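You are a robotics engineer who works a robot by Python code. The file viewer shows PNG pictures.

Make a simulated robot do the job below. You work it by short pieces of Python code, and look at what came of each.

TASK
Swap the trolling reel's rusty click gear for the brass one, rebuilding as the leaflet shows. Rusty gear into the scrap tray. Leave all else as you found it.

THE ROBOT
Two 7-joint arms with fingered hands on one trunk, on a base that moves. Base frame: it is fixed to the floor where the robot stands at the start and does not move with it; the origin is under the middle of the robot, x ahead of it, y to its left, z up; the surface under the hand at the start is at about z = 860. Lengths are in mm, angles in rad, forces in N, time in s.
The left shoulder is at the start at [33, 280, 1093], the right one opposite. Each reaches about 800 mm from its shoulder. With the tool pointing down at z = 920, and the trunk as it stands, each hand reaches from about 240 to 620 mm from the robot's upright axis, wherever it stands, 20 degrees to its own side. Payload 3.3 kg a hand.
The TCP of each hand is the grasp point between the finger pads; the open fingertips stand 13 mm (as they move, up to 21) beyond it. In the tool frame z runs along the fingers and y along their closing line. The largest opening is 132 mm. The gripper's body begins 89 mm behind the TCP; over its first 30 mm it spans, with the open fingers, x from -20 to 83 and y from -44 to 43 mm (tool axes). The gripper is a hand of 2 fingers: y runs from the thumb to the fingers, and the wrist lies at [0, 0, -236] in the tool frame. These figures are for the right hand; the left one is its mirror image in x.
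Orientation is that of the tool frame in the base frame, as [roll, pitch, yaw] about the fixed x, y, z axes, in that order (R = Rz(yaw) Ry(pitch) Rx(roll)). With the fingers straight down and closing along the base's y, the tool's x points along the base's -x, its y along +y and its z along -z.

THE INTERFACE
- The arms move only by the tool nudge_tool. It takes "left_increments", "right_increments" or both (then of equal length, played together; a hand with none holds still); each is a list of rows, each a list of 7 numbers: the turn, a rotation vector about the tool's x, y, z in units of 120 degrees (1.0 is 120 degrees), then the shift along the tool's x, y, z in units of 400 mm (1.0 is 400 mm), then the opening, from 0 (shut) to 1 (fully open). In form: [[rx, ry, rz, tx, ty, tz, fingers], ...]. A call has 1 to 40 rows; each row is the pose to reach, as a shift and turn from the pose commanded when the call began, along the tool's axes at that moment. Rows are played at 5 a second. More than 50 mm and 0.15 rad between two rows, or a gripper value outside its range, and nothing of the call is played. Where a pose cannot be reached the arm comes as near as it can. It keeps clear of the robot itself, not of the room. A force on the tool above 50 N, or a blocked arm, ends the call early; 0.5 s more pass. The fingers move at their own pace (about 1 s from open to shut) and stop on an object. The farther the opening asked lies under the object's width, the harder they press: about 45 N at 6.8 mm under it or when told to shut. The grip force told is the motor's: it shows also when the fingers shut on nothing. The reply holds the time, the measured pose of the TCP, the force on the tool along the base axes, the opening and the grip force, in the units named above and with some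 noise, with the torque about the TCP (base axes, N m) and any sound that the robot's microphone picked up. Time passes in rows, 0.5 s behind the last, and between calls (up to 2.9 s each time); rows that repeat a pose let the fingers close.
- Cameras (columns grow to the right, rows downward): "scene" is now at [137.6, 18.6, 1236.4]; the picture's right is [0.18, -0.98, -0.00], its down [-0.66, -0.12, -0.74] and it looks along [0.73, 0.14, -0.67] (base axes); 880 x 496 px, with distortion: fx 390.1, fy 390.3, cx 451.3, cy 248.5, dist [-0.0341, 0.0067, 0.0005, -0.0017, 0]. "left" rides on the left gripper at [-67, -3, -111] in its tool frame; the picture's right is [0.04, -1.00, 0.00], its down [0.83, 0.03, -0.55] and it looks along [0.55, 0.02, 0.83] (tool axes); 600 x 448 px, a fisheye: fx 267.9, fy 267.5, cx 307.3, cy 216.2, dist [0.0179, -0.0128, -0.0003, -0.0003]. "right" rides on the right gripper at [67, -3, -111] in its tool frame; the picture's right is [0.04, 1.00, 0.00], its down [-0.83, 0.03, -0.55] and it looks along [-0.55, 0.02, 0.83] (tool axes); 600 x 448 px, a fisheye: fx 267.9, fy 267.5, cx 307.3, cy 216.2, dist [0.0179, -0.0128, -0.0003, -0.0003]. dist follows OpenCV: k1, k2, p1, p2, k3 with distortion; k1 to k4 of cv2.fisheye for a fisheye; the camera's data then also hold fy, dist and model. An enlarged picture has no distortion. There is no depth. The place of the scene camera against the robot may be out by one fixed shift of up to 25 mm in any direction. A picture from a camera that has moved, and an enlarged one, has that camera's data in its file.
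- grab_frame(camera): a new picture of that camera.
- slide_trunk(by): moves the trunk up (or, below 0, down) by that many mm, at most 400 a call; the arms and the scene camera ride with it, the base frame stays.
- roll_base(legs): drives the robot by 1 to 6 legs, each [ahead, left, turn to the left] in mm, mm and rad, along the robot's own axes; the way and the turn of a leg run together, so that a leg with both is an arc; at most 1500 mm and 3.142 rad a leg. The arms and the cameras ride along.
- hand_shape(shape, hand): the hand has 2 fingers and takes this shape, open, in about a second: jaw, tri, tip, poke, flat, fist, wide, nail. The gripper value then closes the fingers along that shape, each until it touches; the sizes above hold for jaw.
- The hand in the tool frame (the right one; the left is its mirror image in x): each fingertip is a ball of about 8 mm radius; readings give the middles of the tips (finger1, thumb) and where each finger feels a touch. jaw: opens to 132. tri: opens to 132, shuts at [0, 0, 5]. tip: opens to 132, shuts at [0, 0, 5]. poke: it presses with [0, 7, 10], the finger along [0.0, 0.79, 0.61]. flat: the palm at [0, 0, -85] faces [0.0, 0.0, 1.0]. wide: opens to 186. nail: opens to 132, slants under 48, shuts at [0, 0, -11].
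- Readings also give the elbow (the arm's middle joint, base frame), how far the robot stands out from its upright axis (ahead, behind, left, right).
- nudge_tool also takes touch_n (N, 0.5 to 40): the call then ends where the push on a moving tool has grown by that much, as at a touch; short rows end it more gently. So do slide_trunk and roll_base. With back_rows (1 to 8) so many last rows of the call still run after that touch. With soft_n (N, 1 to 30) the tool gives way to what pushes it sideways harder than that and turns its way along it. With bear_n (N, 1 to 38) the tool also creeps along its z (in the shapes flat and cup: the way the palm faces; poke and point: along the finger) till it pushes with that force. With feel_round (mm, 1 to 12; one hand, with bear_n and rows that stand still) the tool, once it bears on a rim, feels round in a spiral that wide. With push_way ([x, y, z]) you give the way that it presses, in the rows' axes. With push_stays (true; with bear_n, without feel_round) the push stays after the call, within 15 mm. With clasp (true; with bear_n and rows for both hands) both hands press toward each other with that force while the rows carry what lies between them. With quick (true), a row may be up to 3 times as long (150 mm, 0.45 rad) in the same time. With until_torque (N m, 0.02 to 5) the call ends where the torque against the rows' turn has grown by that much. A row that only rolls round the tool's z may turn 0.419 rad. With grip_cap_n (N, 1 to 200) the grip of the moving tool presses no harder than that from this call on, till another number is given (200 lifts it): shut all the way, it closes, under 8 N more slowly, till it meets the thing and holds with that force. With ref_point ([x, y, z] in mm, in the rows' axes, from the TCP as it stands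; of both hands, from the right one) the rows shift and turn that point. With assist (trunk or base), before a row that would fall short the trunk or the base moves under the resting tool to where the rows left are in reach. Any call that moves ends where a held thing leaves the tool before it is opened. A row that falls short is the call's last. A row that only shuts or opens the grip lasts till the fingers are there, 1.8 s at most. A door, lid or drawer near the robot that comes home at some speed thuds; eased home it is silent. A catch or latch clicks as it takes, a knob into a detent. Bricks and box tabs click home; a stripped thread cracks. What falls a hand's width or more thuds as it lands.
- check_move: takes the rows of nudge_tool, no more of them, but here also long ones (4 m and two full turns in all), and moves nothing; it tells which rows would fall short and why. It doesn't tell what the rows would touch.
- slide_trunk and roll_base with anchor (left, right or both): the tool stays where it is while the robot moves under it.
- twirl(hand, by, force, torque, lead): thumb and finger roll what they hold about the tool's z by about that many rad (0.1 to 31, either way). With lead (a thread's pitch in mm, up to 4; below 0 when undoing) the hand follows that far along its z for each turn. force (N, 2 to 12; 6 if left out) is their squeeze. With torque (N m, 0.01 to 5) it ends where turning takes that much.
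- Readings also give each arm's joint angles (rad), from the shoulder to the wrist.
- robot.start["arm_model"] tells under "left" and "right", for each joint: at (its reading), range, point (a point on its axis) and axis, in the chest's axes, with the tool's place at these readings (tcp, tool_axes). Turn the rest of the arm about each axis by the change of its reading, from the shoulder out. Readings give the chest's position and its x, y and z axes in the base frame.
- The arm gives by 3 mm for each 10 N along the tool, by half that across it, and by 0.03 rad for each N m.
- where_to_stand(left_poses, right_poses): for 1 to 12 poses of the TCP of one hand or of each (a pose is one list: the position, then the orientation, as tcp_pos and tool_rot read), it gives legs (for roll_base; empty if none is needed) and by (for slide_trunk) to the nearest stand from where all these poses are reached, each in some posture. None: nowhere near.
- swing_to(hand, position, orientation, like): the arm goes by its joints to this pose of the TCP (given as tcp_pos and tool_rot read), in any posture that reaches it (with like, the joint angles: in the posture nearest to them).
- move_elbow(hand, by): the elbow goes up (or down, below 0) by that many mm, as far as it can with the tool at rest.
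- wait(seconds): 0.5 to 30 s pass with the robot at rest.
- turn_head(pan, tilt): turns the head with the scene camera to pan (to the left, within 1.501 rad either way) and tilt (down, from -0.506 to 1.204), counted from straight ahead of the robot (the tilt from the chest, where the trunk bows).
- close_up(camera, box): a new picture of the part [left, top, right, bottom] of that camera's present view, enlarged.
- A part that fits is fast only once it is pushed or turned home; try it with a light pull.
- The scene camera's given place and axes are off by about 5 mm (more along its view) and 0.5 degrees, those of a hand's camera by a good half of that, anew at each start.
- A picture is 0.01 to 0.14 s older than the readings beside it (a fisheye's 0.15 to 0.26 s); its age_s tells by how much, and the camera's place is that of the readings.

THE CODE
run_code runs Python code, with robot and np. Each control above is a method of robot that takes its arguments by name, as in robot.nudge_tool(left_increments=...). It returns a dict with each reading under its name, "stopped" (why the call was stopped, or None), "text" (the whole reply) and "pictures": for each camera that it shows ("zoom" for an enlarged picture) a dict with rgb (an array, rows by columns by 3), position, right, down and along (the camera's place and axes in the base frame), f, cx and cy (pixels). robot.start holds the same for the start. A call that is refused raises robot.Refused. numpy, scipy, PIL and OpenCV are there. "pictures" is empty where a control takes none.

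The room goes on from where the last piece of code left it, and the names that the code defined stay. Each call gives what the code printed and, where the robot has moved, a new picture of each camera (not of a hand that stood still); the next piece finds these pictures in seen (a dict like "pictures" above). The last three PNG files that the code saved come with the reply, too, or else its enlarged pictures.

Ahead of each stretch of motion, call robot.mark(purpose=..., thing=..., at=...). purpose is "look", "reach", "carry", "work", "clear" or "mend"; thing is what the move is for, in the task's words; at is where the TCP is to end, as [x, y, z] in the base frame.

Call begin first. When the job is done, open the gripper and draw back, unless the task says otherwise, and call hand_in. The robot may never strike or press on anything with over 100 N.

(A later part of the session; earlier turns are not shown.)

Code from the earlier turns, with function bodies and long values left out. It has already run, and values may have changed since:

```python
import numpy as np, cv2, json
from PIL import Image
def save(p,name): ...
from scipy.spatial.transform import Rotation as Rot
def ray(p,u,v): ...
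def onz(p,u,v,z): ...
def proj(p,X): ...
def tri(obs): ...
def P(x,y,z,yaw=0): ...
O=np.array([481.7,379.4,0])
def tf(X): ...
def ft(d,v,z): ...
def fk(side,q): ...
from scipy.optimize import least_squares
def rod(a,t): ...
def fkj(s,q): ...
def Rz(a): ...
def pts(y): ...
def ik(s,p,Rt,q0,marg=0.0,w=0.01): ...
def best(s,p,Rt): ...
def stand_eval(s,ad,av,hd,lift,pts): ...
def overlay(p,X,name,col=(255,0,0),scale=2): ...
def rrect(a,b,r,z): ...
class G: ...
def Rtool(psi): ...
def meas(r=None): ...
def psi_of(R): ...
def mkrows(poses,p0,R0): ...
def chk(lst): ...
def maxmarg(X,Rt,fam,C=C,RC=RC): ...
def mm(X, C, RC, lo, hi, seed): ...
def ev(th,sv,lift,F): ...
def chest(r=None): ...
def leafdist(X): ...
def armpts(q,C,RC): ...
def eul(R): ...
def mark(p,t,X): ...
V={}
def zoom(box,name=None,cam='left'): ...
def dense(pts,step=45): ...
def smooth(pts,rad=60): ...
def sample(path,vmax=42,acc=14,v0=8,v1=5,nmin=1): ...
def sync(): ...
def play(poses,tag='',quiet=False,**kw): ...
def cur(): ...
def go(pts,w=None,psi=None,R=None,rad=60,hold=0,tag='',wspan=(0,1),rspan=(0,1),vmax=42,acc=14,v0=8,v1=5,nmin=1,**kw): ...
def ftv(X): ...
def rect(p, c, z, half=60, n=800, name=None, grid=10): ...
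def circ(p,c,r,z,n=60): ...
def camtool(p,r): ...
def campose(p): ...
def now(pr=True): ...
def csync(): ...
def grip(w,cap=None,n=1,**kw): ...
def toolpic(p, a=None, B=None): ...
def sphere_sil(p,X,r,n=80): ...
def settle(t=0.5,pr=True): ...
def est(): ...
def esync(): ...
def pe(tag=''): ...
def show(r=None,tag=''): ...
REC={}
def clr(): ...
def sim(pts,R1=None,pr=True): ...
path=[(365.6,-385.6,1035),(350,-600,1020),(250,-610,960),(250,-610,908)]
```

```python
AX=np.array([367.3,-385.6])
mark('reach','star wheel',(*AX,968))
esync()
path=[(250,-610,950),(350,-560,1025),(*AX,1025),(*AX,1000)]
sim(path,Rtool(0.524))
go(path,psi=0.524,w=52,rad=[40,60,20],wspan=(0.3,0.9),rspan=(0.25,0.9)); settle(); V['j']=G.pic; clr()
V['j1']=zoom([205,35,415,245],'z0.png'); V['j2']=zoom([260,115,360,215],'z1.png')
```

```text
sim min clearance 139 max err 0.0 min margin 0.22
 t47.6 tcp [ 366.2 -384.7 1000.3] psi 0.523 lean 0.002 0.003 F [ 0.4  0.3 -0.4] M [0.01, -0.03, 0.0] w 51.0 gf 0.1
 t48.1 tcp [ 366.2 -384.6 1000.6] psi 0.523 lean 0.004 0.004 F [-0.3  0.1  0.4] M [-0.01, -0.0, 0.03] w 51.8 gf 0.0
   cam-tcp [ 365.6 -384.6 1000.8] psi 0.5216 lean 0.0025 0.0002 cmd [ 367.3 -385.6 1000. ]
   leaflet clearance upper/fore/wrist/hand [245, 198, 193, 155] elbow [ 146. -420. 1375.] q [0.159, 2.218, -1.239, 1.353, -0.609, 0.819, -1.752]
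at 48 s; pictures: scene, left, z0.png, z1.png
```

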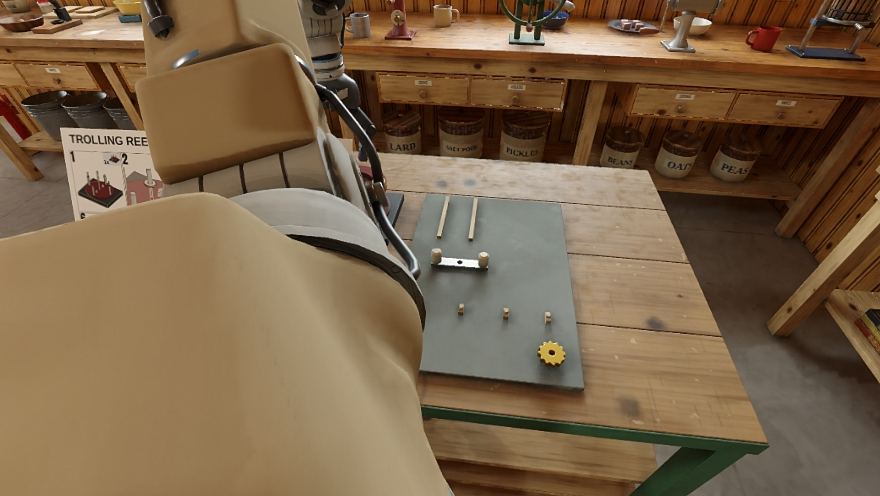

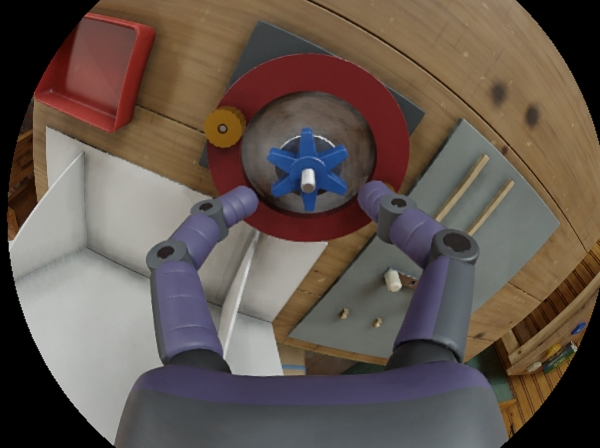

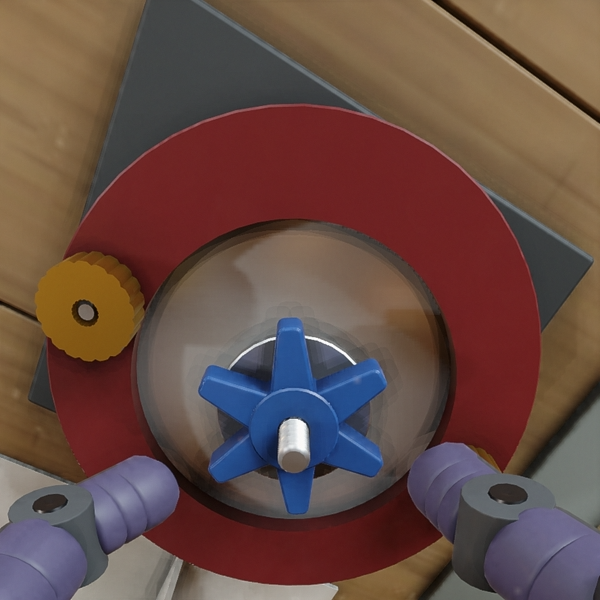

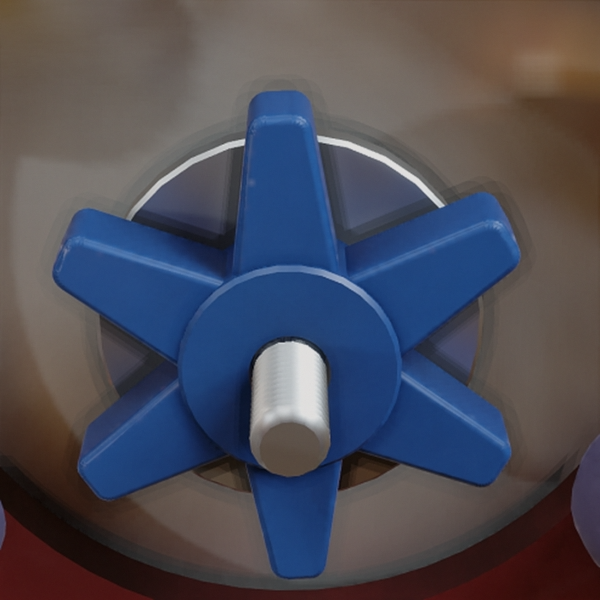

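```python
from scipy.ndimage import map_coordinates, gaussian_filter
def edgepts(p,c,r,z,arc=(0,360),sr=1.5,n=72,sign=0,w=None):
    im=p['rgb'].astype(float); t=np.radians(np.linspace(arc[0],arc[1],n)); rs=np.linspace(r-sr,r+sr,41)
    X=np.stack([c[0]+rs[None]*np.cos(t)[:,None],c[1]+rs[None]*np.sin(t)[:,None],np.full((n,41),z)],-1)
    uv=proj(p,ftv(X.reshape(-1,3)))
    pr=np.stack([map_coordinates(gaussian_filter(im[...,k],0.8),[uv[:,1],uv[:,0]],order=1,mode='nearest').reshape(n,41) for k in range(3)],-1)
    g=np.gradient(pr,axis=1)
    s=np.linalg.norm(g,axis=2) if w is None else (g@np.array(w))
    i=s[:,2:-2].argmax(1)+2; sc=s[np.arange(n),i]; U=uv.reshape(n,41,2)[np.arange(n),i]
    ok=(sc>0.25*np.median(sc))&(U[:,0]>2)&(U[:,1]>2)&(U[:,0]<im.shape[1]-3)&(U[:,1]<im.shape[0]-3)
    return U[ok]
def fitc(p,U,z,r=None):
    X=np.array([tf(onz(p,u,v,z))[:2] for u,v in U]); A=np.c_[2*X,np.ones(len(X))]; s=np.linalg.lstsq(A,(X**2).sum(1),rcond=None)[0]
    x0=np.r_[s[:2],np.sqrt(s[2]+s[0]**2+s[1]**2)]
    if r is None: f=lambda x:np.linalg.norm(X-x[:2],axis=1)-x[2]
    else: f=lambda x:np.linalg.norm(X-x[:2],axis=1)-r
    o=least_squares(f,x0,loss='soft_l1',f_scale=0.1); return o.x[:2],(o.x[2] if r is None else r),float(np.median(np.abs(o.fun)))
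def findc(p,c,r,z,arc=(0,360),sr=2.0,w=None,fixr=None,name='',pr=True):
    for s in (sr,sr/2,min(0.7,sr/2)):
        U=edgepts(p,c,r,z,arc,s,w=w); c,r,e=fitc(p,U,z,fixr)
    if pr: print('   circle',name,'z',z,'c',np.round(c,2).tolist(),'r %.2f res %.2f n %d'%(r,e,len(U)))
    return c,r,U
def from3(p,uvs,z):
    c,r,e=fitc(p,np.array(uvs,float),z); return c,r
def draw(p,circles,name,scale=2):
    overlay(p,np.vstack([circ(p,c,r,z,90) for c,r,z in circles]),name,(0,255,0),scale)
E={}
for key,view,uvs,z in [('ringO','j1',[(300,104),(540,335),(300,584),(50,390)],941),('ringI','j1',[(300,219),(455,365),(290,531),(132,375)],941),('ringO','h1',[(290,98),(522,310),(290,553),(63,330)],941),('ringI','h1',[(290,205),(443,340),(295,501),(141,350)],941),('hub','j2',[(290,274),(399,370),(182,365),(235,456)],966),('tip','j2',[(290,420),(320,447),(262,447),(291,474)],987)]:
    c,r=from3(V[view],uvs,z); E[key,view]=findc(V[view],c,r,z,sr=1.2 if r>10 else 0.5,name=key+view)
for z in (955,960,965): print('stud',tf(onz(V['j1'],86,312,z)),tf(onz(V['h1'],93,396,z)))
print(tri([(V['j1'],86,312),(V['h1'],93,396)])[1],tf(tri([(V['j1'],86,312),(V['h1'],93,396)])[0]))
print(tf(tri([(V['j1'],592,262),(V['h1'],534,81)])[0]),tf(tri([(V['j2'],291,447),(V['h1'],291,428)])[0]))
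```

```text
circle ringOj1 z 941 c [365.16, -385.25] r 71.15 res 0.14 n 61
   circle ringIj1 z 941 c [364.94, -385.33] r 47.60 res 0.07 n 65
   circle ringOh1 z 941 c [365.43, -385.63] r 71.46 res 0.11 n 61
   circle ringIh1 z 941 c [365.17, -385.52] r 47.77 res 0.06 n 60
   circle hubj2 z 966 c [365.71, -385.08] r 11.68 res 0.07 n 72
   circle tipj2 z 987 c [367.2, -384.26] r 2.87 res 0.04 n 66
stud [ 365.7 -326.2  955. ] [ 365.4 -325.8  955. ]
stud [ 367.6 -327.1  960. ] [ 367.4 -327.7  960. ]
stud [ 369.5 -328.   965. ] [ 369.3 -329.5  965. ]
[0.1, 0.1] [ 366.3 -326.6  957. ]
[ 438.8 -470.5  872.9] [ 365.1 -385.5  981.8]
at 48 s; pictures: none, as the robot has not moved
```

```python
AX=np.array([366.3,-385.4]); esync()
go([(*AX,965.5)],psi=0.524,w=42,vmax=12,touch_n=4); pe()
grip(0,cap=8,n=3); pe(); V['k']=G.pic
V['k1']=zoom([245,125,375,255],'z0.png')
```

```text
t49.9 tcp [ 367.7 -388.   966.9] psi 0.523 lean 0.004 0.004 F [ 0.2 -0.1  0.1] M [-0.01, 0.03, -0.02] w 42.1 gf 0.0
   est  [ 367.4 -386.8  966.2] psi 0.523 lean 0.003 0.002 cmd [ 366.3 -385.4  965.5] tips [[-0.2, 30.2, 5.2], [0.1, -30.0, 4.4]]
grip t51.3 tcp [ 367.1 -387.9  969.7] psi 0.521 lean 0.006 0.003 F [ 1.2 -0.2  3.6] M [-0.27, -0.04, -0.07] w 18.7 gf 8.1
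   > left_touch: [[-0.1, 15.7, 7.4], [1.0, -15.9, 7.7]]
   est  [ 367.  -386.4  969.1] psi 0.522 lean 0.007 0.001 cmd [ 366.3 -385.4  965.5] tips [[0.4, 16.3, 3.8], [0.2, -16.3, 5.0]]
at 52 s; pictures: scene, left, z0.png
```

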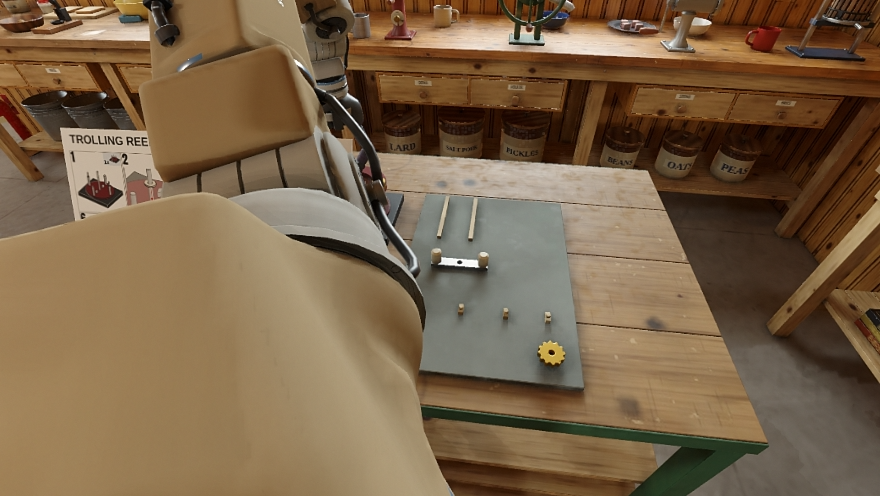

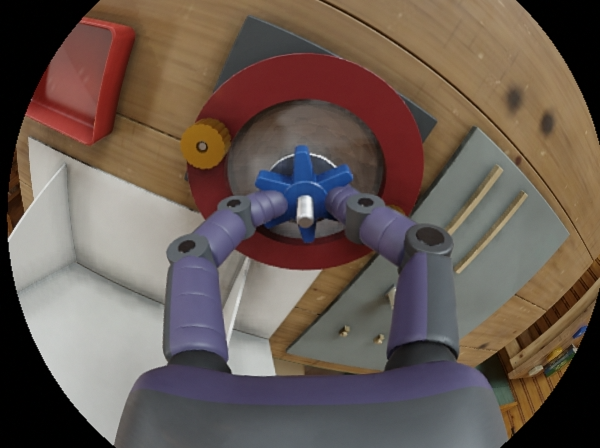

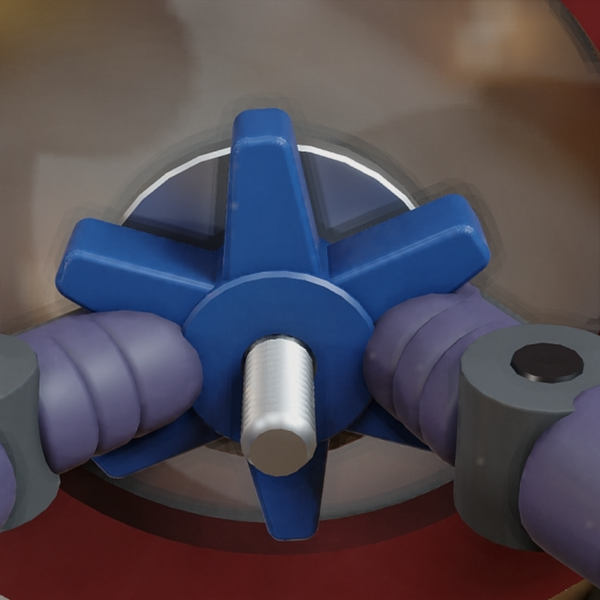

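```python
settle(); V['k']=G.pic; V['k1']=zoom([245,125,375,255],'z0.png'); V['k2']=zoom([180,40,430,290],'z1.png')
print(G.st['left_fingertips'],G.st.get('left_touch'))
E['ringO','k2']=findc(V['k2'],(365.3,-385.4),71.3,941,sr=2,name='O'); E['ringI','k2']=findc(V['k2'],(365.3,-385.4),47.7,941,arc=(-40,100),sr=2,name='I')
for z in (933,937,941,945):
    print(z,[ (np.round(fitc(V[v],E['ringO',v][2],z)[0],1).tolist(),round(fitc(V[v],E['ringO',v][2],z)[1],2)) for v in ('h1','j1','k2')])
c,r=from3(V['k1'],[(278,279),(190,335),(371,335),(340,429)],963); E['hub','k1']=findc(V['k1'],c,r,963,arc=(-30,90),sr=0.5,name='hub')
for z in (958,962,966): print('hub',z,[ (np.round(fitc(V[v],E['hub',v][2],z)[0],1).tolist(),round(fitc(V[v],E['hub',v][2],z)[1],2)) for v in ('j2','k1')])
for z in (979,983,987): print('tip',z,tf(onz(V['k1'],279,452,z)),tf(onz(V['j2'],291,447,z)),tf(onz(V['h1'],291,428,z)))
```

```text
t55.9 tcp [ 367.2 -387.9  969.4] psi 0.523 lean 0.006 -0.004 F [ 2.6 -0.9  7.1] M [-0.18, -0.06, -0.01] w 19.0 gf 8.0
   cam-tcp [ 366.8 -386.5  967.1] psi 0.5230 lean 0.0074 -0.0051 cmd [ 366.3 -385.4  965.5]
[[0.4, 16.3, 3.8], [0.2, -16.3, 5.0]] None
   circle O z 941 c [365.97, -385.63] r 70.05 res 0.14 n 60
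   circle I z 941 c [365.72, -385.7] r 46.88 res 0.05 n 72
933 [([362.5, -385.5], np.float64(74.52)), ([362.4, -386.7], np.float64(74.49)), ([362.5, -387.4], np.float64(74.14))]
937 [([364.0, -385.6], np.float64(72.99)), ([363.8, -386.0], np.float64(72.82)), ([364.3, -386.5], np.float64(72.09))]
941 [([365.4, -385.6], np.float64(71.46)), ([365.2, -385.2], np.float64(71.15)), ([366.0, -385.6], np.float64(70.05))]
945 [([366.9, -385.7], np.float64(69.93)), ([366.5, -384.5], np.float64(69.49)), ([367.7, -384.7], np.float64(68.01))]
   circle hub z 963 c [364.78, -386.31] r 11.36 res 0.02 n 67
hub 958 [([362.5, -386.8], np.float64(12.32)), ([362.2, -387.7], np.float64(11.86))]
hub 962 [([364.1, -385.9], np.float64(12.0)), ([364.3, -386.6], np.float64(11.46))]
hub 966 [([365.7, -385.1], np.float64(11.68)), ([366.3, -385.5], np.float64(11.07))]
tip 979 [ 364.1 -386.7  979. ] [ 363.8 -386.2  979. ] [ 363.9 -385.4  979. ]
tip 983 [ 366.6 -385.5  983. ] [ 365.7 -385.2  983. ] [ 365.7 -385.5  983. ]
tip 987 [ 369.  -384.2  987. ] [ 367.5 -384.2  987. ] [ 367.6 -385.6  987. ]
at 57 s; pictures: scene, z0.png, z1.png
```

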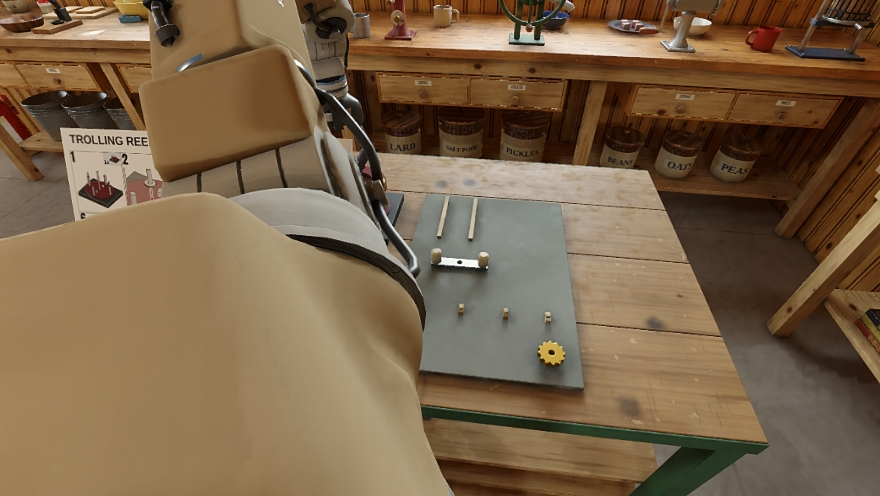

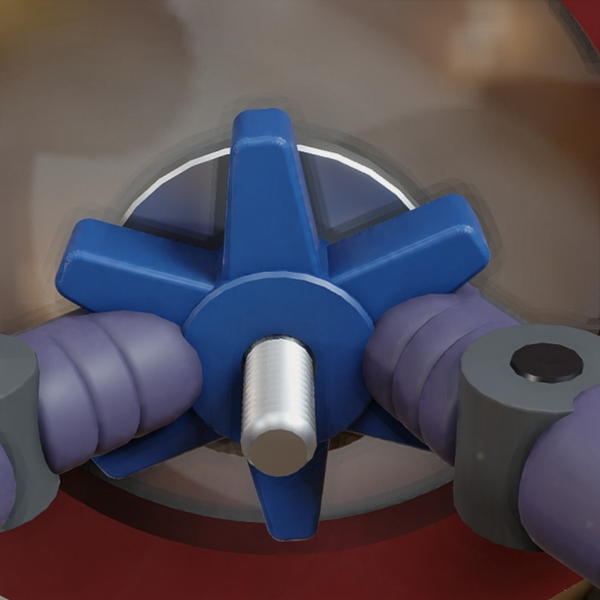

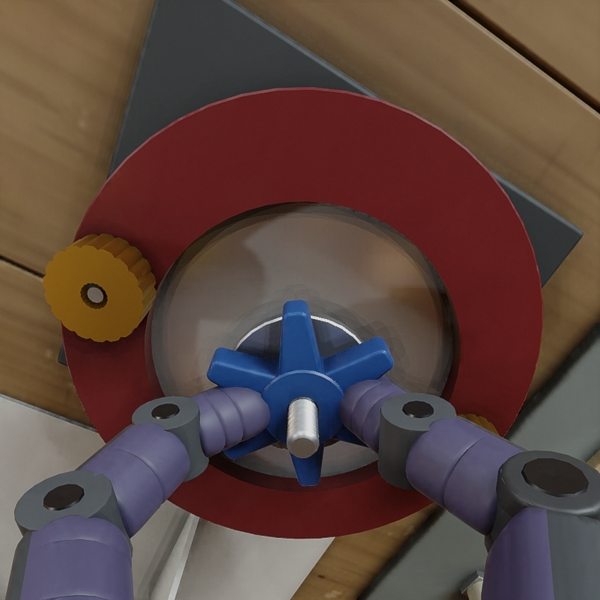

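```python
AX=np.array([366.0,-385.8])
mark('mend','star wheel',(*AX,963))
p0,R0=G.cmd
# measured-minus-commanded before contact was about (+1.1,-1.4,+0.7)
G.cmd=(p0+ft(1.1,-1.4,0.7)-O,R0)
play([(ft(*AX,966.5),Rtool(0.524),38/132)]*2+[(ft(*AX,964.5),Rtool(0.524),38/132),(ft(*AX,963),Rtool(0.524),38/132)],'lower'); pe()
grip(24,cap=10,n=3); pe()
zoom([245,125,375,255],'z0.png');
```

```text
lower t58.8 tcp [ 364.5 -387.   964.7] psi 0.523 lean 0.002 0.003 F [-0.1 -0.1  1.4] M [-0.0, 0.01, 0.05] w 40.1 gf 0.2
   est  [ 364.7 -386.4  963.9] psi 0.523 lean 0.002 0.001 cmd [ 366.  -385.8  963. ] tips [[0.3, 27.4, 5.4], [-0.5, -27.9, 4.9]]
grip t59.9 tcp [ 365.7 -386.4  963.4] psi 0.523 lean 0.002 0.003 F [1.1 0.1 6. ] M [-0.7, 0.45, -0.01] w 26.8 gf 2.2
   > left_touch: [[0.0, 13.6, 4.0], [1.5, -16.1, 5.0]]
   est  [ 366.1 -386.2  963.2] psi 0.523 lean 0.002 -0.001 cmd [ 366.  -385.8  963. ] tips [[0.4, 15.4, 3.2], [-0.4, -17.8, 4.1]]
at 61 s; pictures: scene, left, z0.png
```

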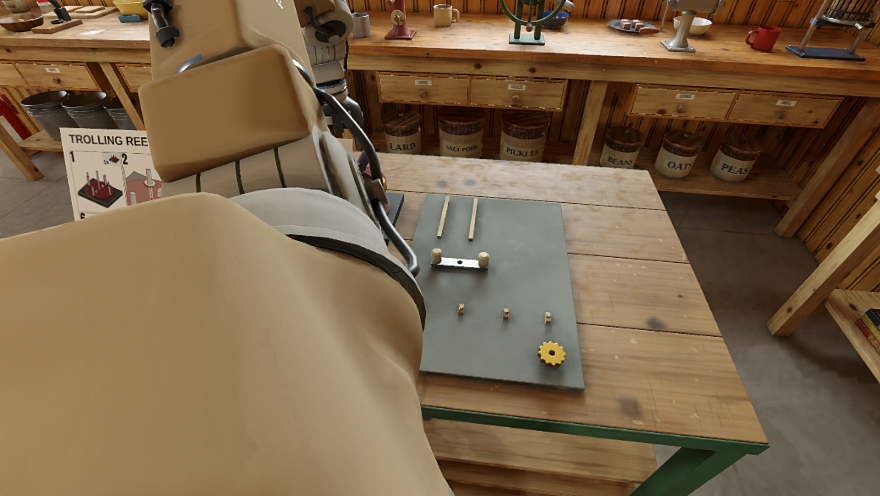

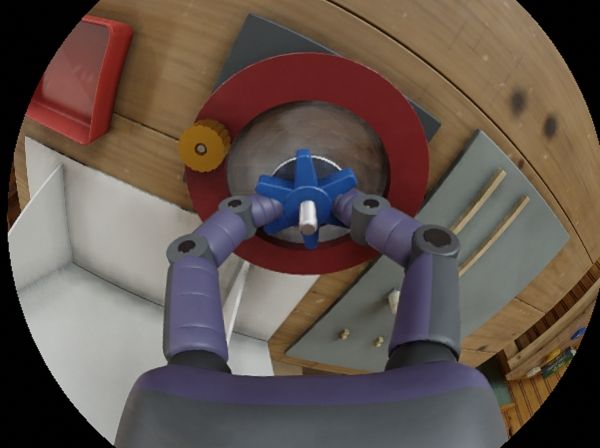

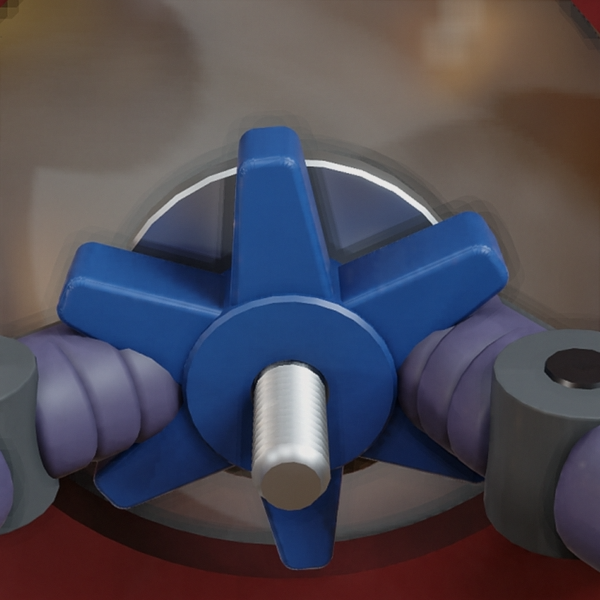

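```python
grip(24,n=3); print(G.st['text']); pe()
zoom([245,125,375,255],'z0.png');
```

```text
grip t65.0 tcp [ 366.  -386.3  963.9] psi 0.531 lean 0.006 -0.003 F [3.6 1.1 5.3] M [-0.19, -0.24, 0.11] w 23.9 gf 1.9
clock: 65.0
left_tcp_pos: [740.0, -85.9, 963.9]
left_tool_rot: [-3.136, 0.004, -2.862]
left_wrist_force: [4.1, 0.8, 4.1]
left_mean force: [3.78, 0.15, 5.31]
left_moment: [-0.24, -0.19, 0.11]
left_gripper_width: 23.9
left_finger_force: 1.9
left_shape: jaw
left_fingertips: [[-0.5, 17.3, 3.8], [-0.4, -18.2, 4.0]]
left_joint angles: [0.195, 2.142, -1.278, 1.354, -0.576, 0.742, -1.73]
left_elbow: [522.7, -59.6, 1357.0]
right_tcp_pos: [-112.6, -550.4, 1226.5]
right_tool_rot: [-3.139, -0.003, 1.765]
right_wrist_force: [0.6, 0.0, 0.5]
right_mean force: [-0.01, -0.14, 0.09]
right_moment: [-0.01, -0.02, 0.01]
right_gripper_width: 132.0
right_finger_force: 0.1
right_shape: jaw
right_fingertips: [[-0.1, 73.8, 4.5], [0.5, -74.0, 5.0]]
right_joint angles: [2.693, 0.105, -2.239, 1.388, -1.47, 1.145, 0.939]
right_elbow: [-253.3, -379.7, 1477.5]
left joints allow a turn about the tool's z of: [2.443, -5.236]
trunk travel left (down, up): [-505.0, 256.0]
robot x, y, heading: [-9.6, -157.0, -1.38]
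stands out: [415.0, 296.0, 838.0, 356.0]
chest position: [-1.1, -162.8, 1222.4]
chest axes: [[0.193, -0.981, -0.0206], [0.9812, 0.1931, -0.0023], [0.0063, -0.0198, 0.9998]]
head pan, tilt: [1.25, 0.75]
   est  [ 366.3 -385.6  964.1] psi 0.532 lean 0.007 -0.004 cmd [ 366.  -385.8  963. ] tips [[-0.5, 17.3, 3.8], [-0.4, -18.2, 4.0]]
at 66 s; pictures: scene, z0.png
```

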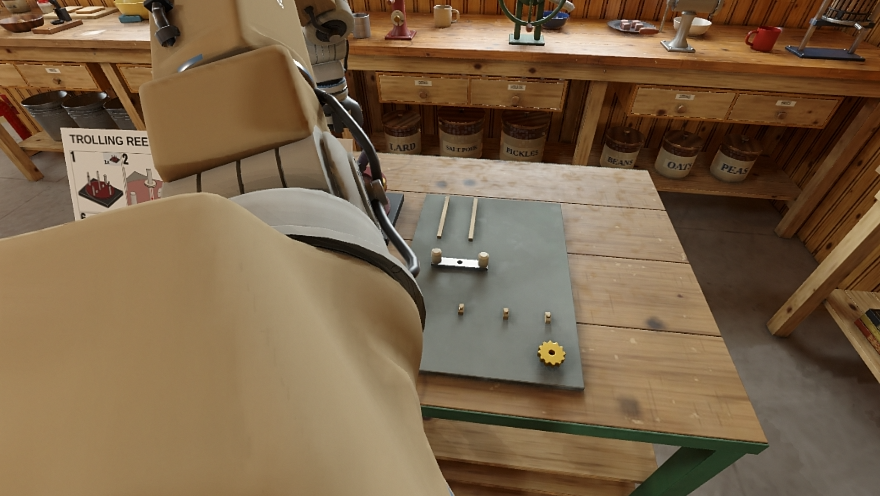

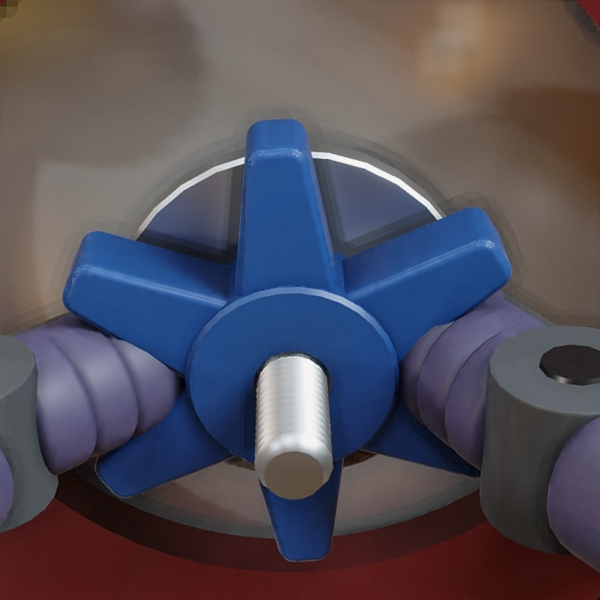

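```python
play([(ft(*AX,963.7),Rtool(0.524),32/132)]*4,'ease'); pe(); print(G.st['left_wrist_force'])
zoom([245,125,375,255],'z0.png');
```

```text
ease t71.7 tcp [ 365.7 -385.5  966.2] psi 0.534 lean 0.003 0.003 F [0.7 0.4 7.6] M [0.08, 0.13, -0.01] w 28.7 gf 4.4
   > left_touch: [[0.5, 18.7, 12.1], [1.8, -19.4, 6.5]]
   est  [ 366.1 -385.   966. ] psi 0.534 lean 0.003 0.002 cmd [ 366.  -385.8  963.7] tips [[0.0, 19.4, 4.3], [0.5, -19.6, 3.8]]
[2.2, 2.1, 12.7]
at 72 s; pictures: scene, left, z0.png
```

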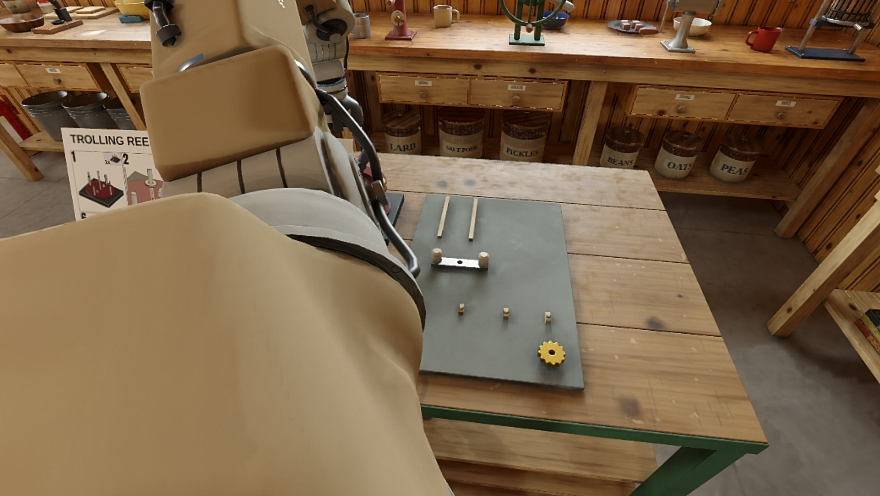

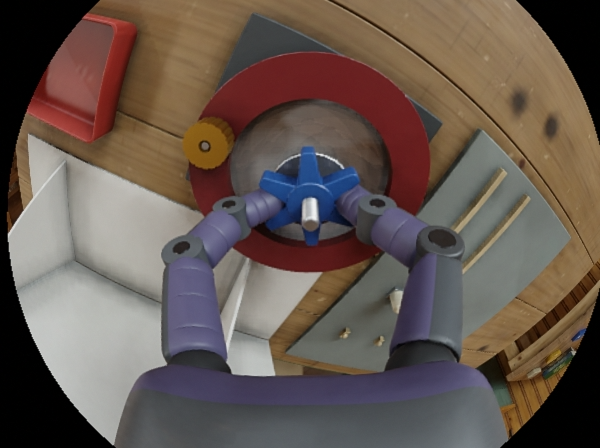

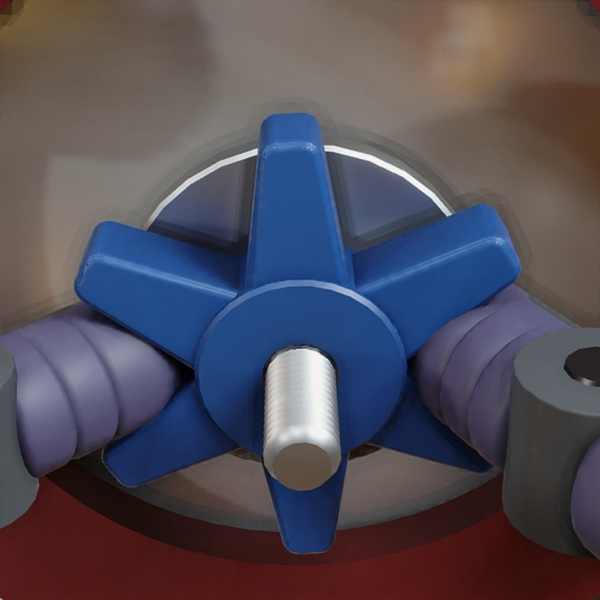

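```python
mark('work','star wheel (unscrew)',(*AX,966))
G.psi=0.524
def turn(psi1,z1,w,c=None,step=0.40,ease=True,tag='turn',hold=0,**kw):
    c=AX if c is None else c
    p0=cur(); psi0=G.psi; n=max(1,int(np.ceil(abs(psi1-psi0)/step)))
    poses=[(ft(c[0],c[1],p0[2]+(z1-p0[2])*(i+1)/n),Rtool(psi0+(psi1-psi0)*(i+1)/n),w/132.) for i in range(n)]
    poses+=[poses[-1]]*hold
    r=play(poses,tag,**kw); ps=psi_of(G.cmd[1]); G.psi=ps+2*np.pi*np.round(((psi1 if not r['stopped'] else (psi0+psi1)/2)-ps)/(2*np.pi)); return r
play([(ft(*AX,967),Rtool(0.524),42/132)]*2+[(ft(*AX,965.5),Rtool(0.524),42/132)],'open'); pe()
turn(1.05,965.5,42,step=0.09,until_torque=0.8,hold=1); pe(); settle()
zoom([205,65,415,275],'z0.png');
```

```text
open t72.7 tcp [ 364.5 -385.7  964.4] psi 0.532 lean 0.002 0.001 F [-0.3  0.2  0.7] M [-0.01, -0.03, 0.0] w 41.7 gf 0.0
   est  [ 364.9 -385.6  964.7] psi 0.533 lean 0.001 -0.000 cmd [ 366.  -385.8  965.5] tips [[0.2, 29.1, 4.3], [0.2, -29.2, 4.5]]
turn t74.2 tcp [ 366.2 -384.4  966.2] psi 1.053 lean 0.001 -0.001 F [-1.2  0.4  1. ] M [0.01, -0.04, -0.03] w 42.7 gf 0.1
   est  [ 366.5 -385.   965.6] psi 1.054 lean 0.002 -0.002 cmd [ 366.  -385.8  965.5] tips [[0.0, 29.9, 4.6], [-0.2, -29.7, 5.1]]
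 t74.8 tcp [ 366.2 -384.4  966.1] psi 1.053 lean 0.001 -0.001 F [-0.3 -0.7  0.8] M [-0.07, -0.04, 0.0] w 42.5 gf 0.1
   cam-tcp [ 366.6 -385.5  965. ] psi 1.0546 lean 0.0033 -0.0024 cmd [ 366.  -385.8  965.5]
at 75 s; pictures: scene, left, z0.png
```

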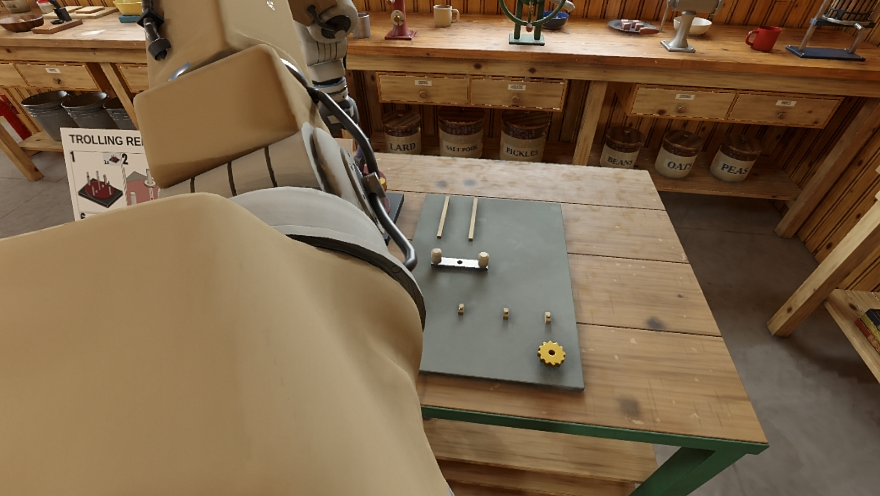

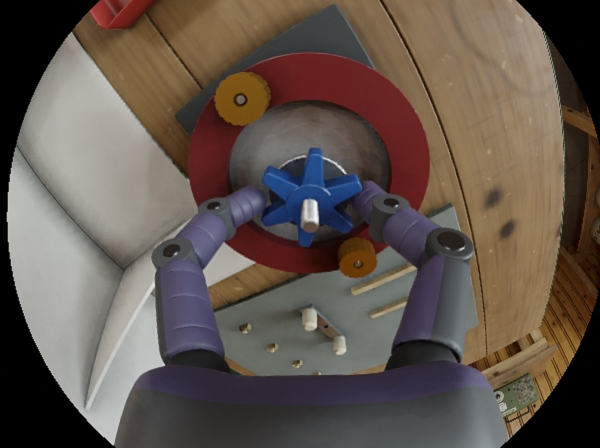

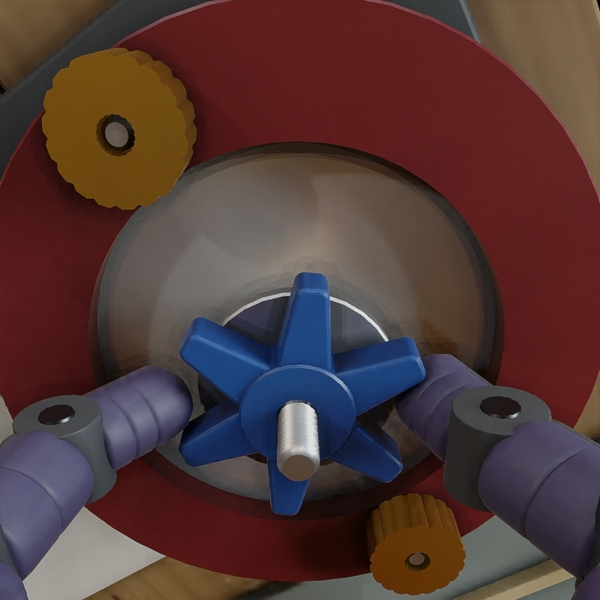

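```python
V['l']=G.pic; V['l1']=zoom([245,125,375,255]); V['l2']=zoom([180,40,430,290])
turn(4.712,966.5,42,until_torque=0.8); settle(); print(G.st['left_joint angles']); clr()
V['m']=G.pic; V['m1']=zoom([245,125,375,255],'z0.png'); V['m2']=zoom([180,40,430,290],'z1.png')
```

```text
turn t77.3 tcp [ 365.5 -384.7  966.5] psi -1.562 lean 0.004 0.001 F [ 0.1 -0.9 -0.8] M [0.01, 0.02, -0.07] w 42.4 gf 0.1
   > left_touch: [[5.8, 26.3, 4.8], [-6.4, -23.3, 5.2]]
 t77.8 tcp [ 365.7 -384.7  966.6] psi -1.564 lean 0.004 0.001 F [ 0.5 -0.6 -0.4] M [-0.01, 0.03, -0.02] w 42.6 gf 0.1
   > left_touch: [[6.5, 25.7, 4.7], -]
   cam-tcp [ 365.1 -386.2  966.7] psi -1.5653 lean 0.0029 0.0016 cmd [ 366.  -385.8  966.5]
[0.628, 2.0, -1.162, 1.183, -1.22, 0.506, 2.061]
   leaflet clearance upper/fore/wrist/hand [196, 172, 174, 153] elbow [ 155. -377. 1310.] q [0.628, 2.0, -1.162, 1.183, -1.22, 0.506, 2.061]
at 78 s; pictures: scene, left, z0.png, z1.png
```

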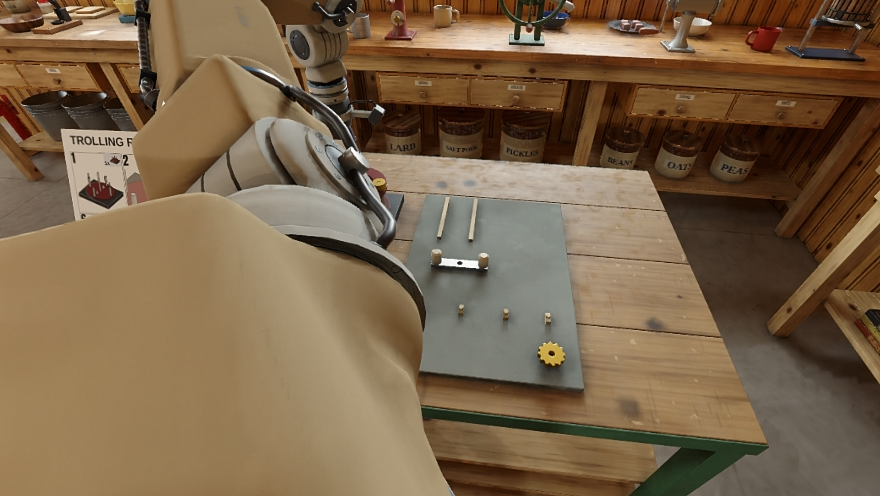

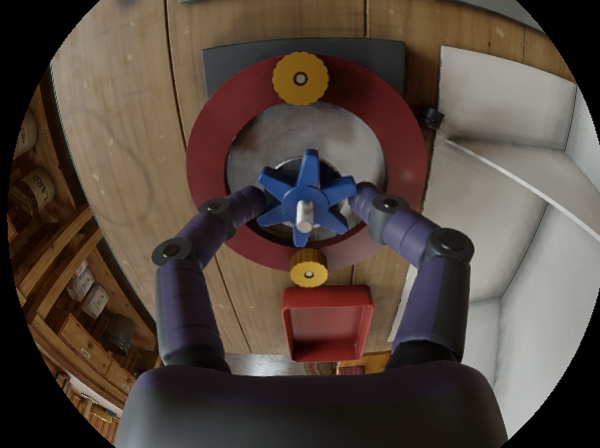

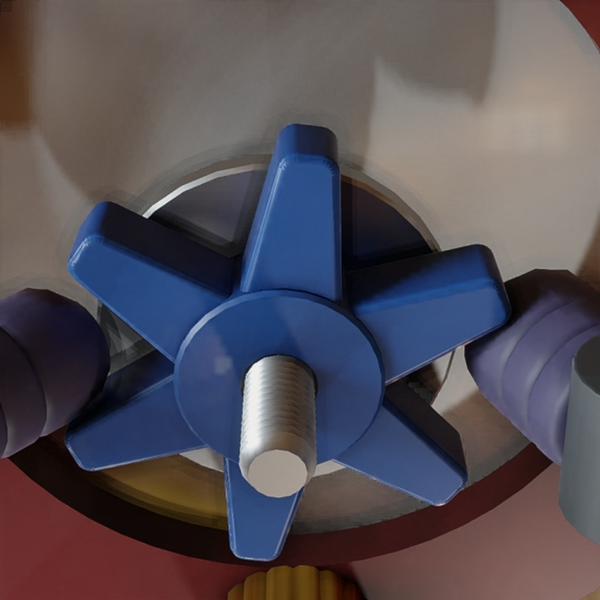

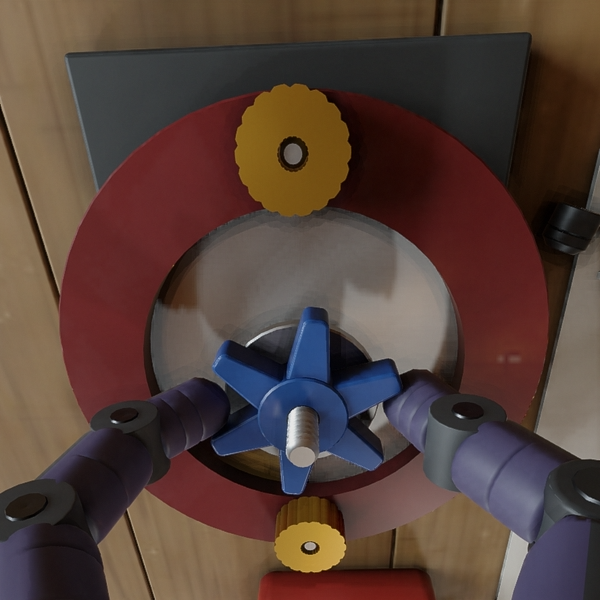

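```python
for v in ('l2','m2'):
    E['ringO',v]=findc(V[v],(365.3,-385.6),71.5,940,sr=2.5,name='O'+v)
    ps={'l2':60,'m2':270}[v]
    E['ringI',v]=findc(V[v],E['ringO',v][0],47.7,940,arc=(ps-80,ps+80),sr=1.5,name='I'+v)
def seeds(p,c,r,z,arc=(0,360),sr=1.0,name=''): return findc(p,c,r,z,arc,sr,name=name)
for v,ps in (('l1',60),('m1',270)):
    c=E['ringO',v[0]+'2'][0]
    E['tip',v]=findc(V[v],c,2.9,982,sr=1.0,name='tip'+v)
    E['hub',v]=findc(V[v],c,11.7,965,arc=(ps-100,ps+100),sr=1.2,name='hub'+v)
draw(V['l1'],[(*E['tip','l1'][:2],982),(*E['hub','l1'][:2],965)],'z0.png'); draw(V['m1'],[(*E['tip','m1'][:2],982),(*E['hub','m1'][:2],965)],'z1.png'); save(V['l2'],'z2.png')
```

```text
circle Ol2 z 940 c [366.56, -387.28] r 71.43 res 0.10 n 56
   circle Il2 z 940 c [366.49, -387.59] r 47.87 res 0.07 n 71
   circle Om2 z 940 c [366.31, -383.81] r 71.91 res 0.12 n 55
   circle Im2 z 940 c [366.18, -385.9] r 46.12 res 0.19 n 65
   circle tipl1 z 982 c [366.8, -387.28] r 2.95 res 0.03 n 68
   circle hubl1 z 965 c [367.08, -386.94] r 11.72 res 0.03 n 72
   circle tipm1 z 982 c [366.28, -383.65] r 3.00 res 0.04 n 72
   circle hubm1 z 965 c [366.53, -383.88] r 11.68 res 0.06 n 71
at 78 s; pictures: z0.png, z1.png, z2.png
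```

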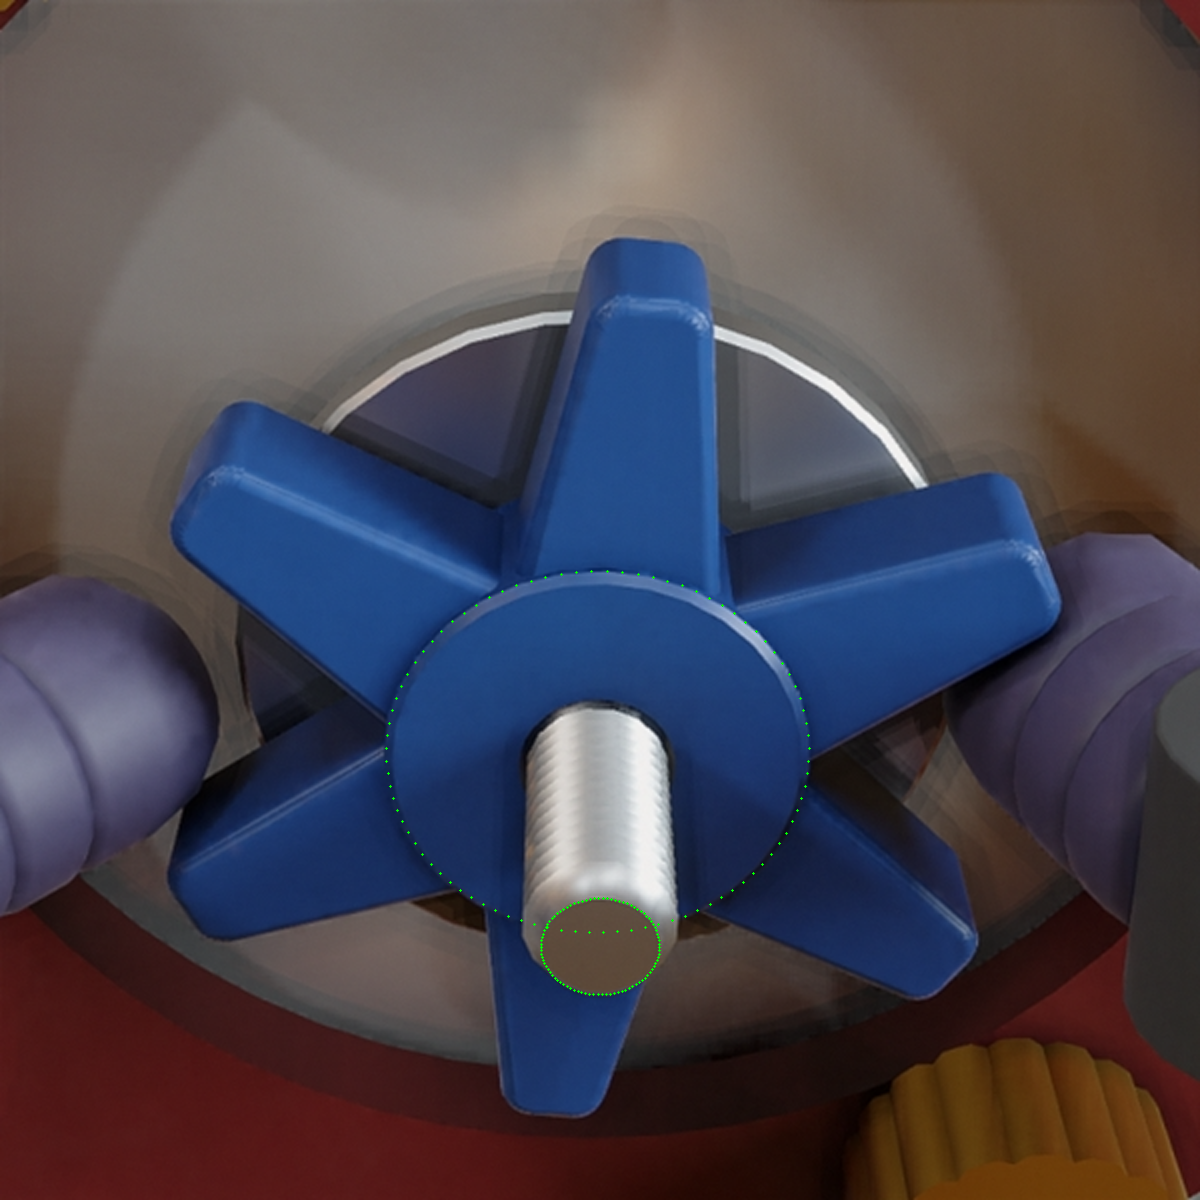

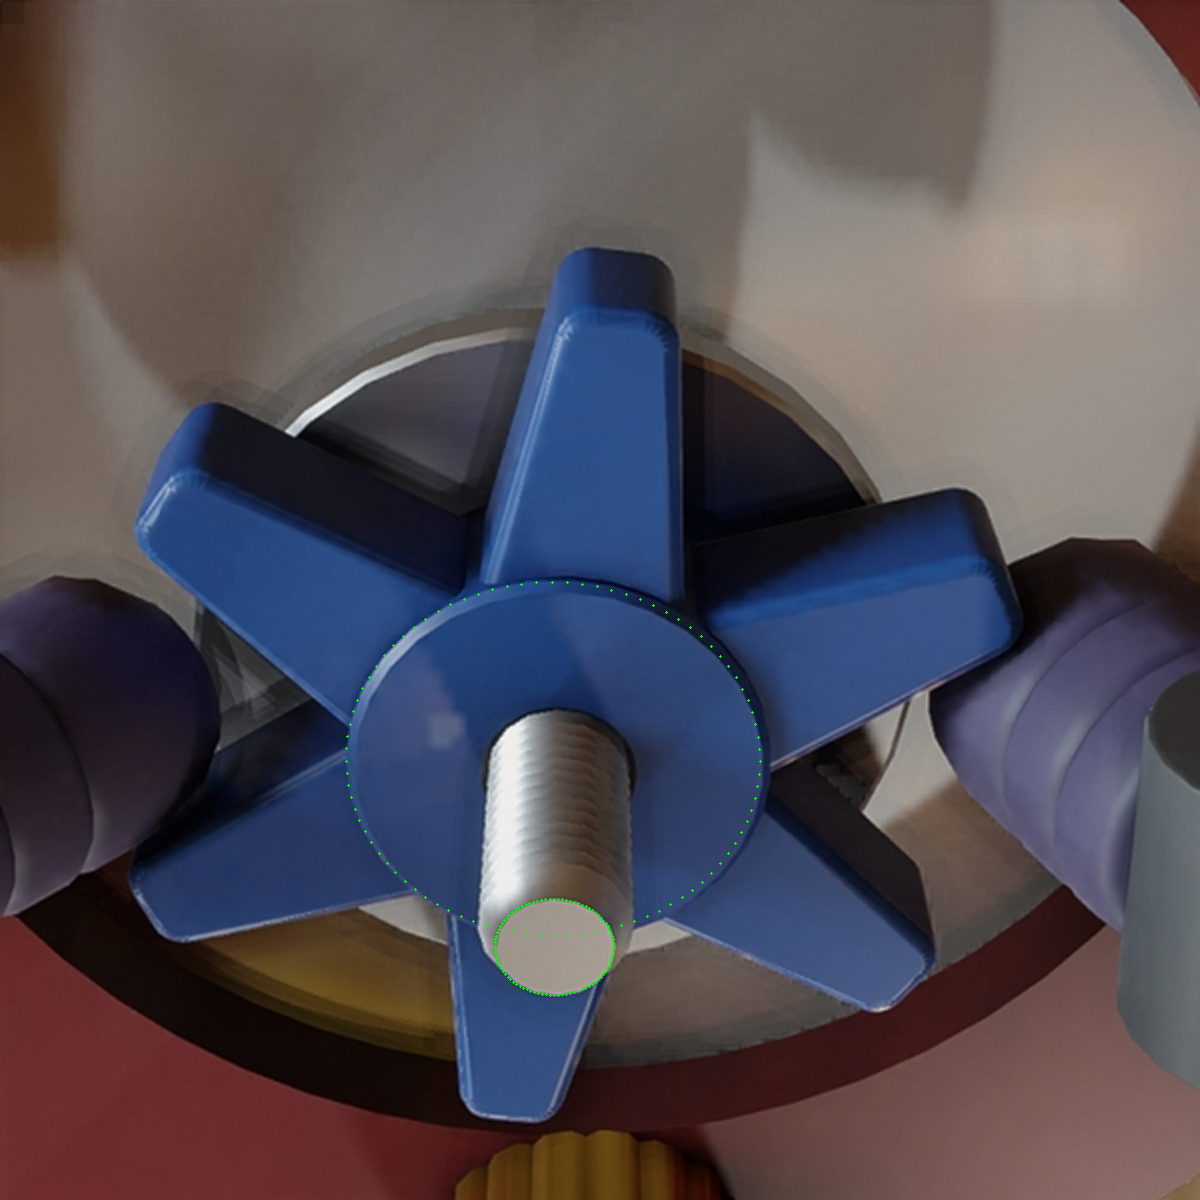

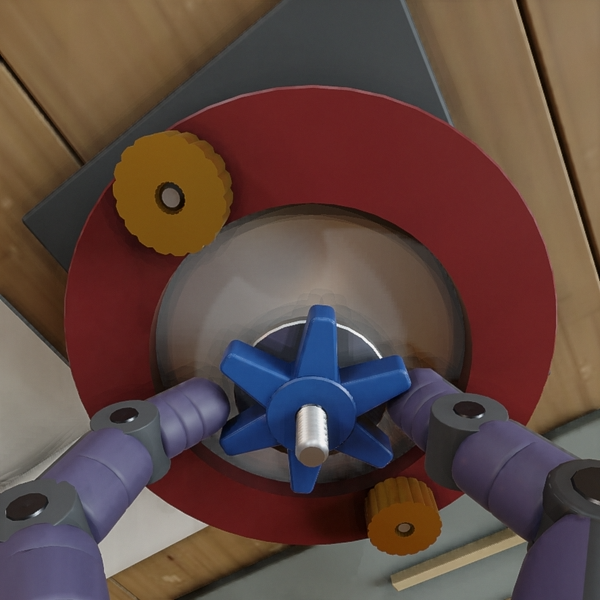

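```python
AX=np.array([366.8,-385.6])
def stroke_rows(c,psiA,psiB,psiC,z0,z1,wopen,wdrive,step=0.41):
    # from psiA (driving) open, go back to psiB, close, drive to psiC
    P=lambda ps,z,w:(ft(c[0],c[1],z),Rtool(ps),w/132.)
    sg=np.sign(psiC-psiB); out=[P(psiA-sg*0.08,z0,wopen)]
    n=int(np.ceil(abs(psiA-sg*0.08-psiB)/step)); out+=[P(ps,z0,wopen) for ps in np.linspace(psiA-sg*0.08,psiB,n+1)[1:]]
    out+=[P(psiB,z0,wopen),P(psiB,z0,wdrive),P(psiB+sg*0.05,z0,wdrive)]
    n=int(np.ceil(abs(psiC-psiB-sg*0.05)/step)); out+=[P(ps,z0+(z1-z0)*(i+1)/n,wdrive) for i,ps in enumerate(np.linspace(psiB+sg*0.05,psiC,n+1)[1:])]
    return out
def rows_wrap(poses,tag='',**kw):
    # rotation vectors are unwrapped so that turns past half a circle stay continuous
    p0,R0=G.cmd; rows=mkrows(poses,p0,R0); return rows
def starview(n):
    V[n]=G.pic; V[n+'1']=zoom([245,125,375,255],'z0.png'); V[n+'2']=zoom([180,40,430,290])
    c,r,U=findc(V[n+'2'],AX,70,944.5,sr=3,pr=False)
    ct,rt,U=findc(V[n+'1'],c,2.9,986,sr=1.2,name='tip'); return c,ct
G.cmd=(ft(365.5,-385.4,966.6),G.cmd[1])
poses=stroke_rows(AX,4.712,-0.67,4.712,967,968,64,42); print(len(poses))
try:
    play(poses,'stroke'); G.psi=4.712
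except robot.Refused as e: print('refused',e)
settle(); print(starview('n')); print(G.st['left_joint angles'])
```

```text
31
stroke t85.5 tcp [ 365.9 -385.2  965.8] psi -1.564 lean 0.004 0.001 F [0.6 0.4 0.1] M [0.02, -0.06, -0.06] w 40.2 gf 0.1
   > left_touch: [-, [-6.1, -25.2, 5.7]]
 t86.0 tcp [ 366.2 -385.5  965.7] psi -1.567 lean 0.001 0.001 F [-0.3  0.7  0.2] M [0.01, 0.01, -0.05] w 43.4 gf 0.1
   > left_touch: [-, [-6.2, -25.2, 3.7]]
   cam-tcp [ 366.5 -386.1  966.4] psi -1.5655 lean 0.0019 0.0030 cmd [ 366.8 -385.6  968. ]
   circle tip z 986 c [366.39, -387.33] r 2.84 res 0.03 n 72
(array([ 366.4, -386.4]), array([ 366.4, -387.3]))
[0.618, 1.995, -1.141, 1.164, -1.239, 0.51, 2.042]
at 86 s; pictures: scene, z0.png
```

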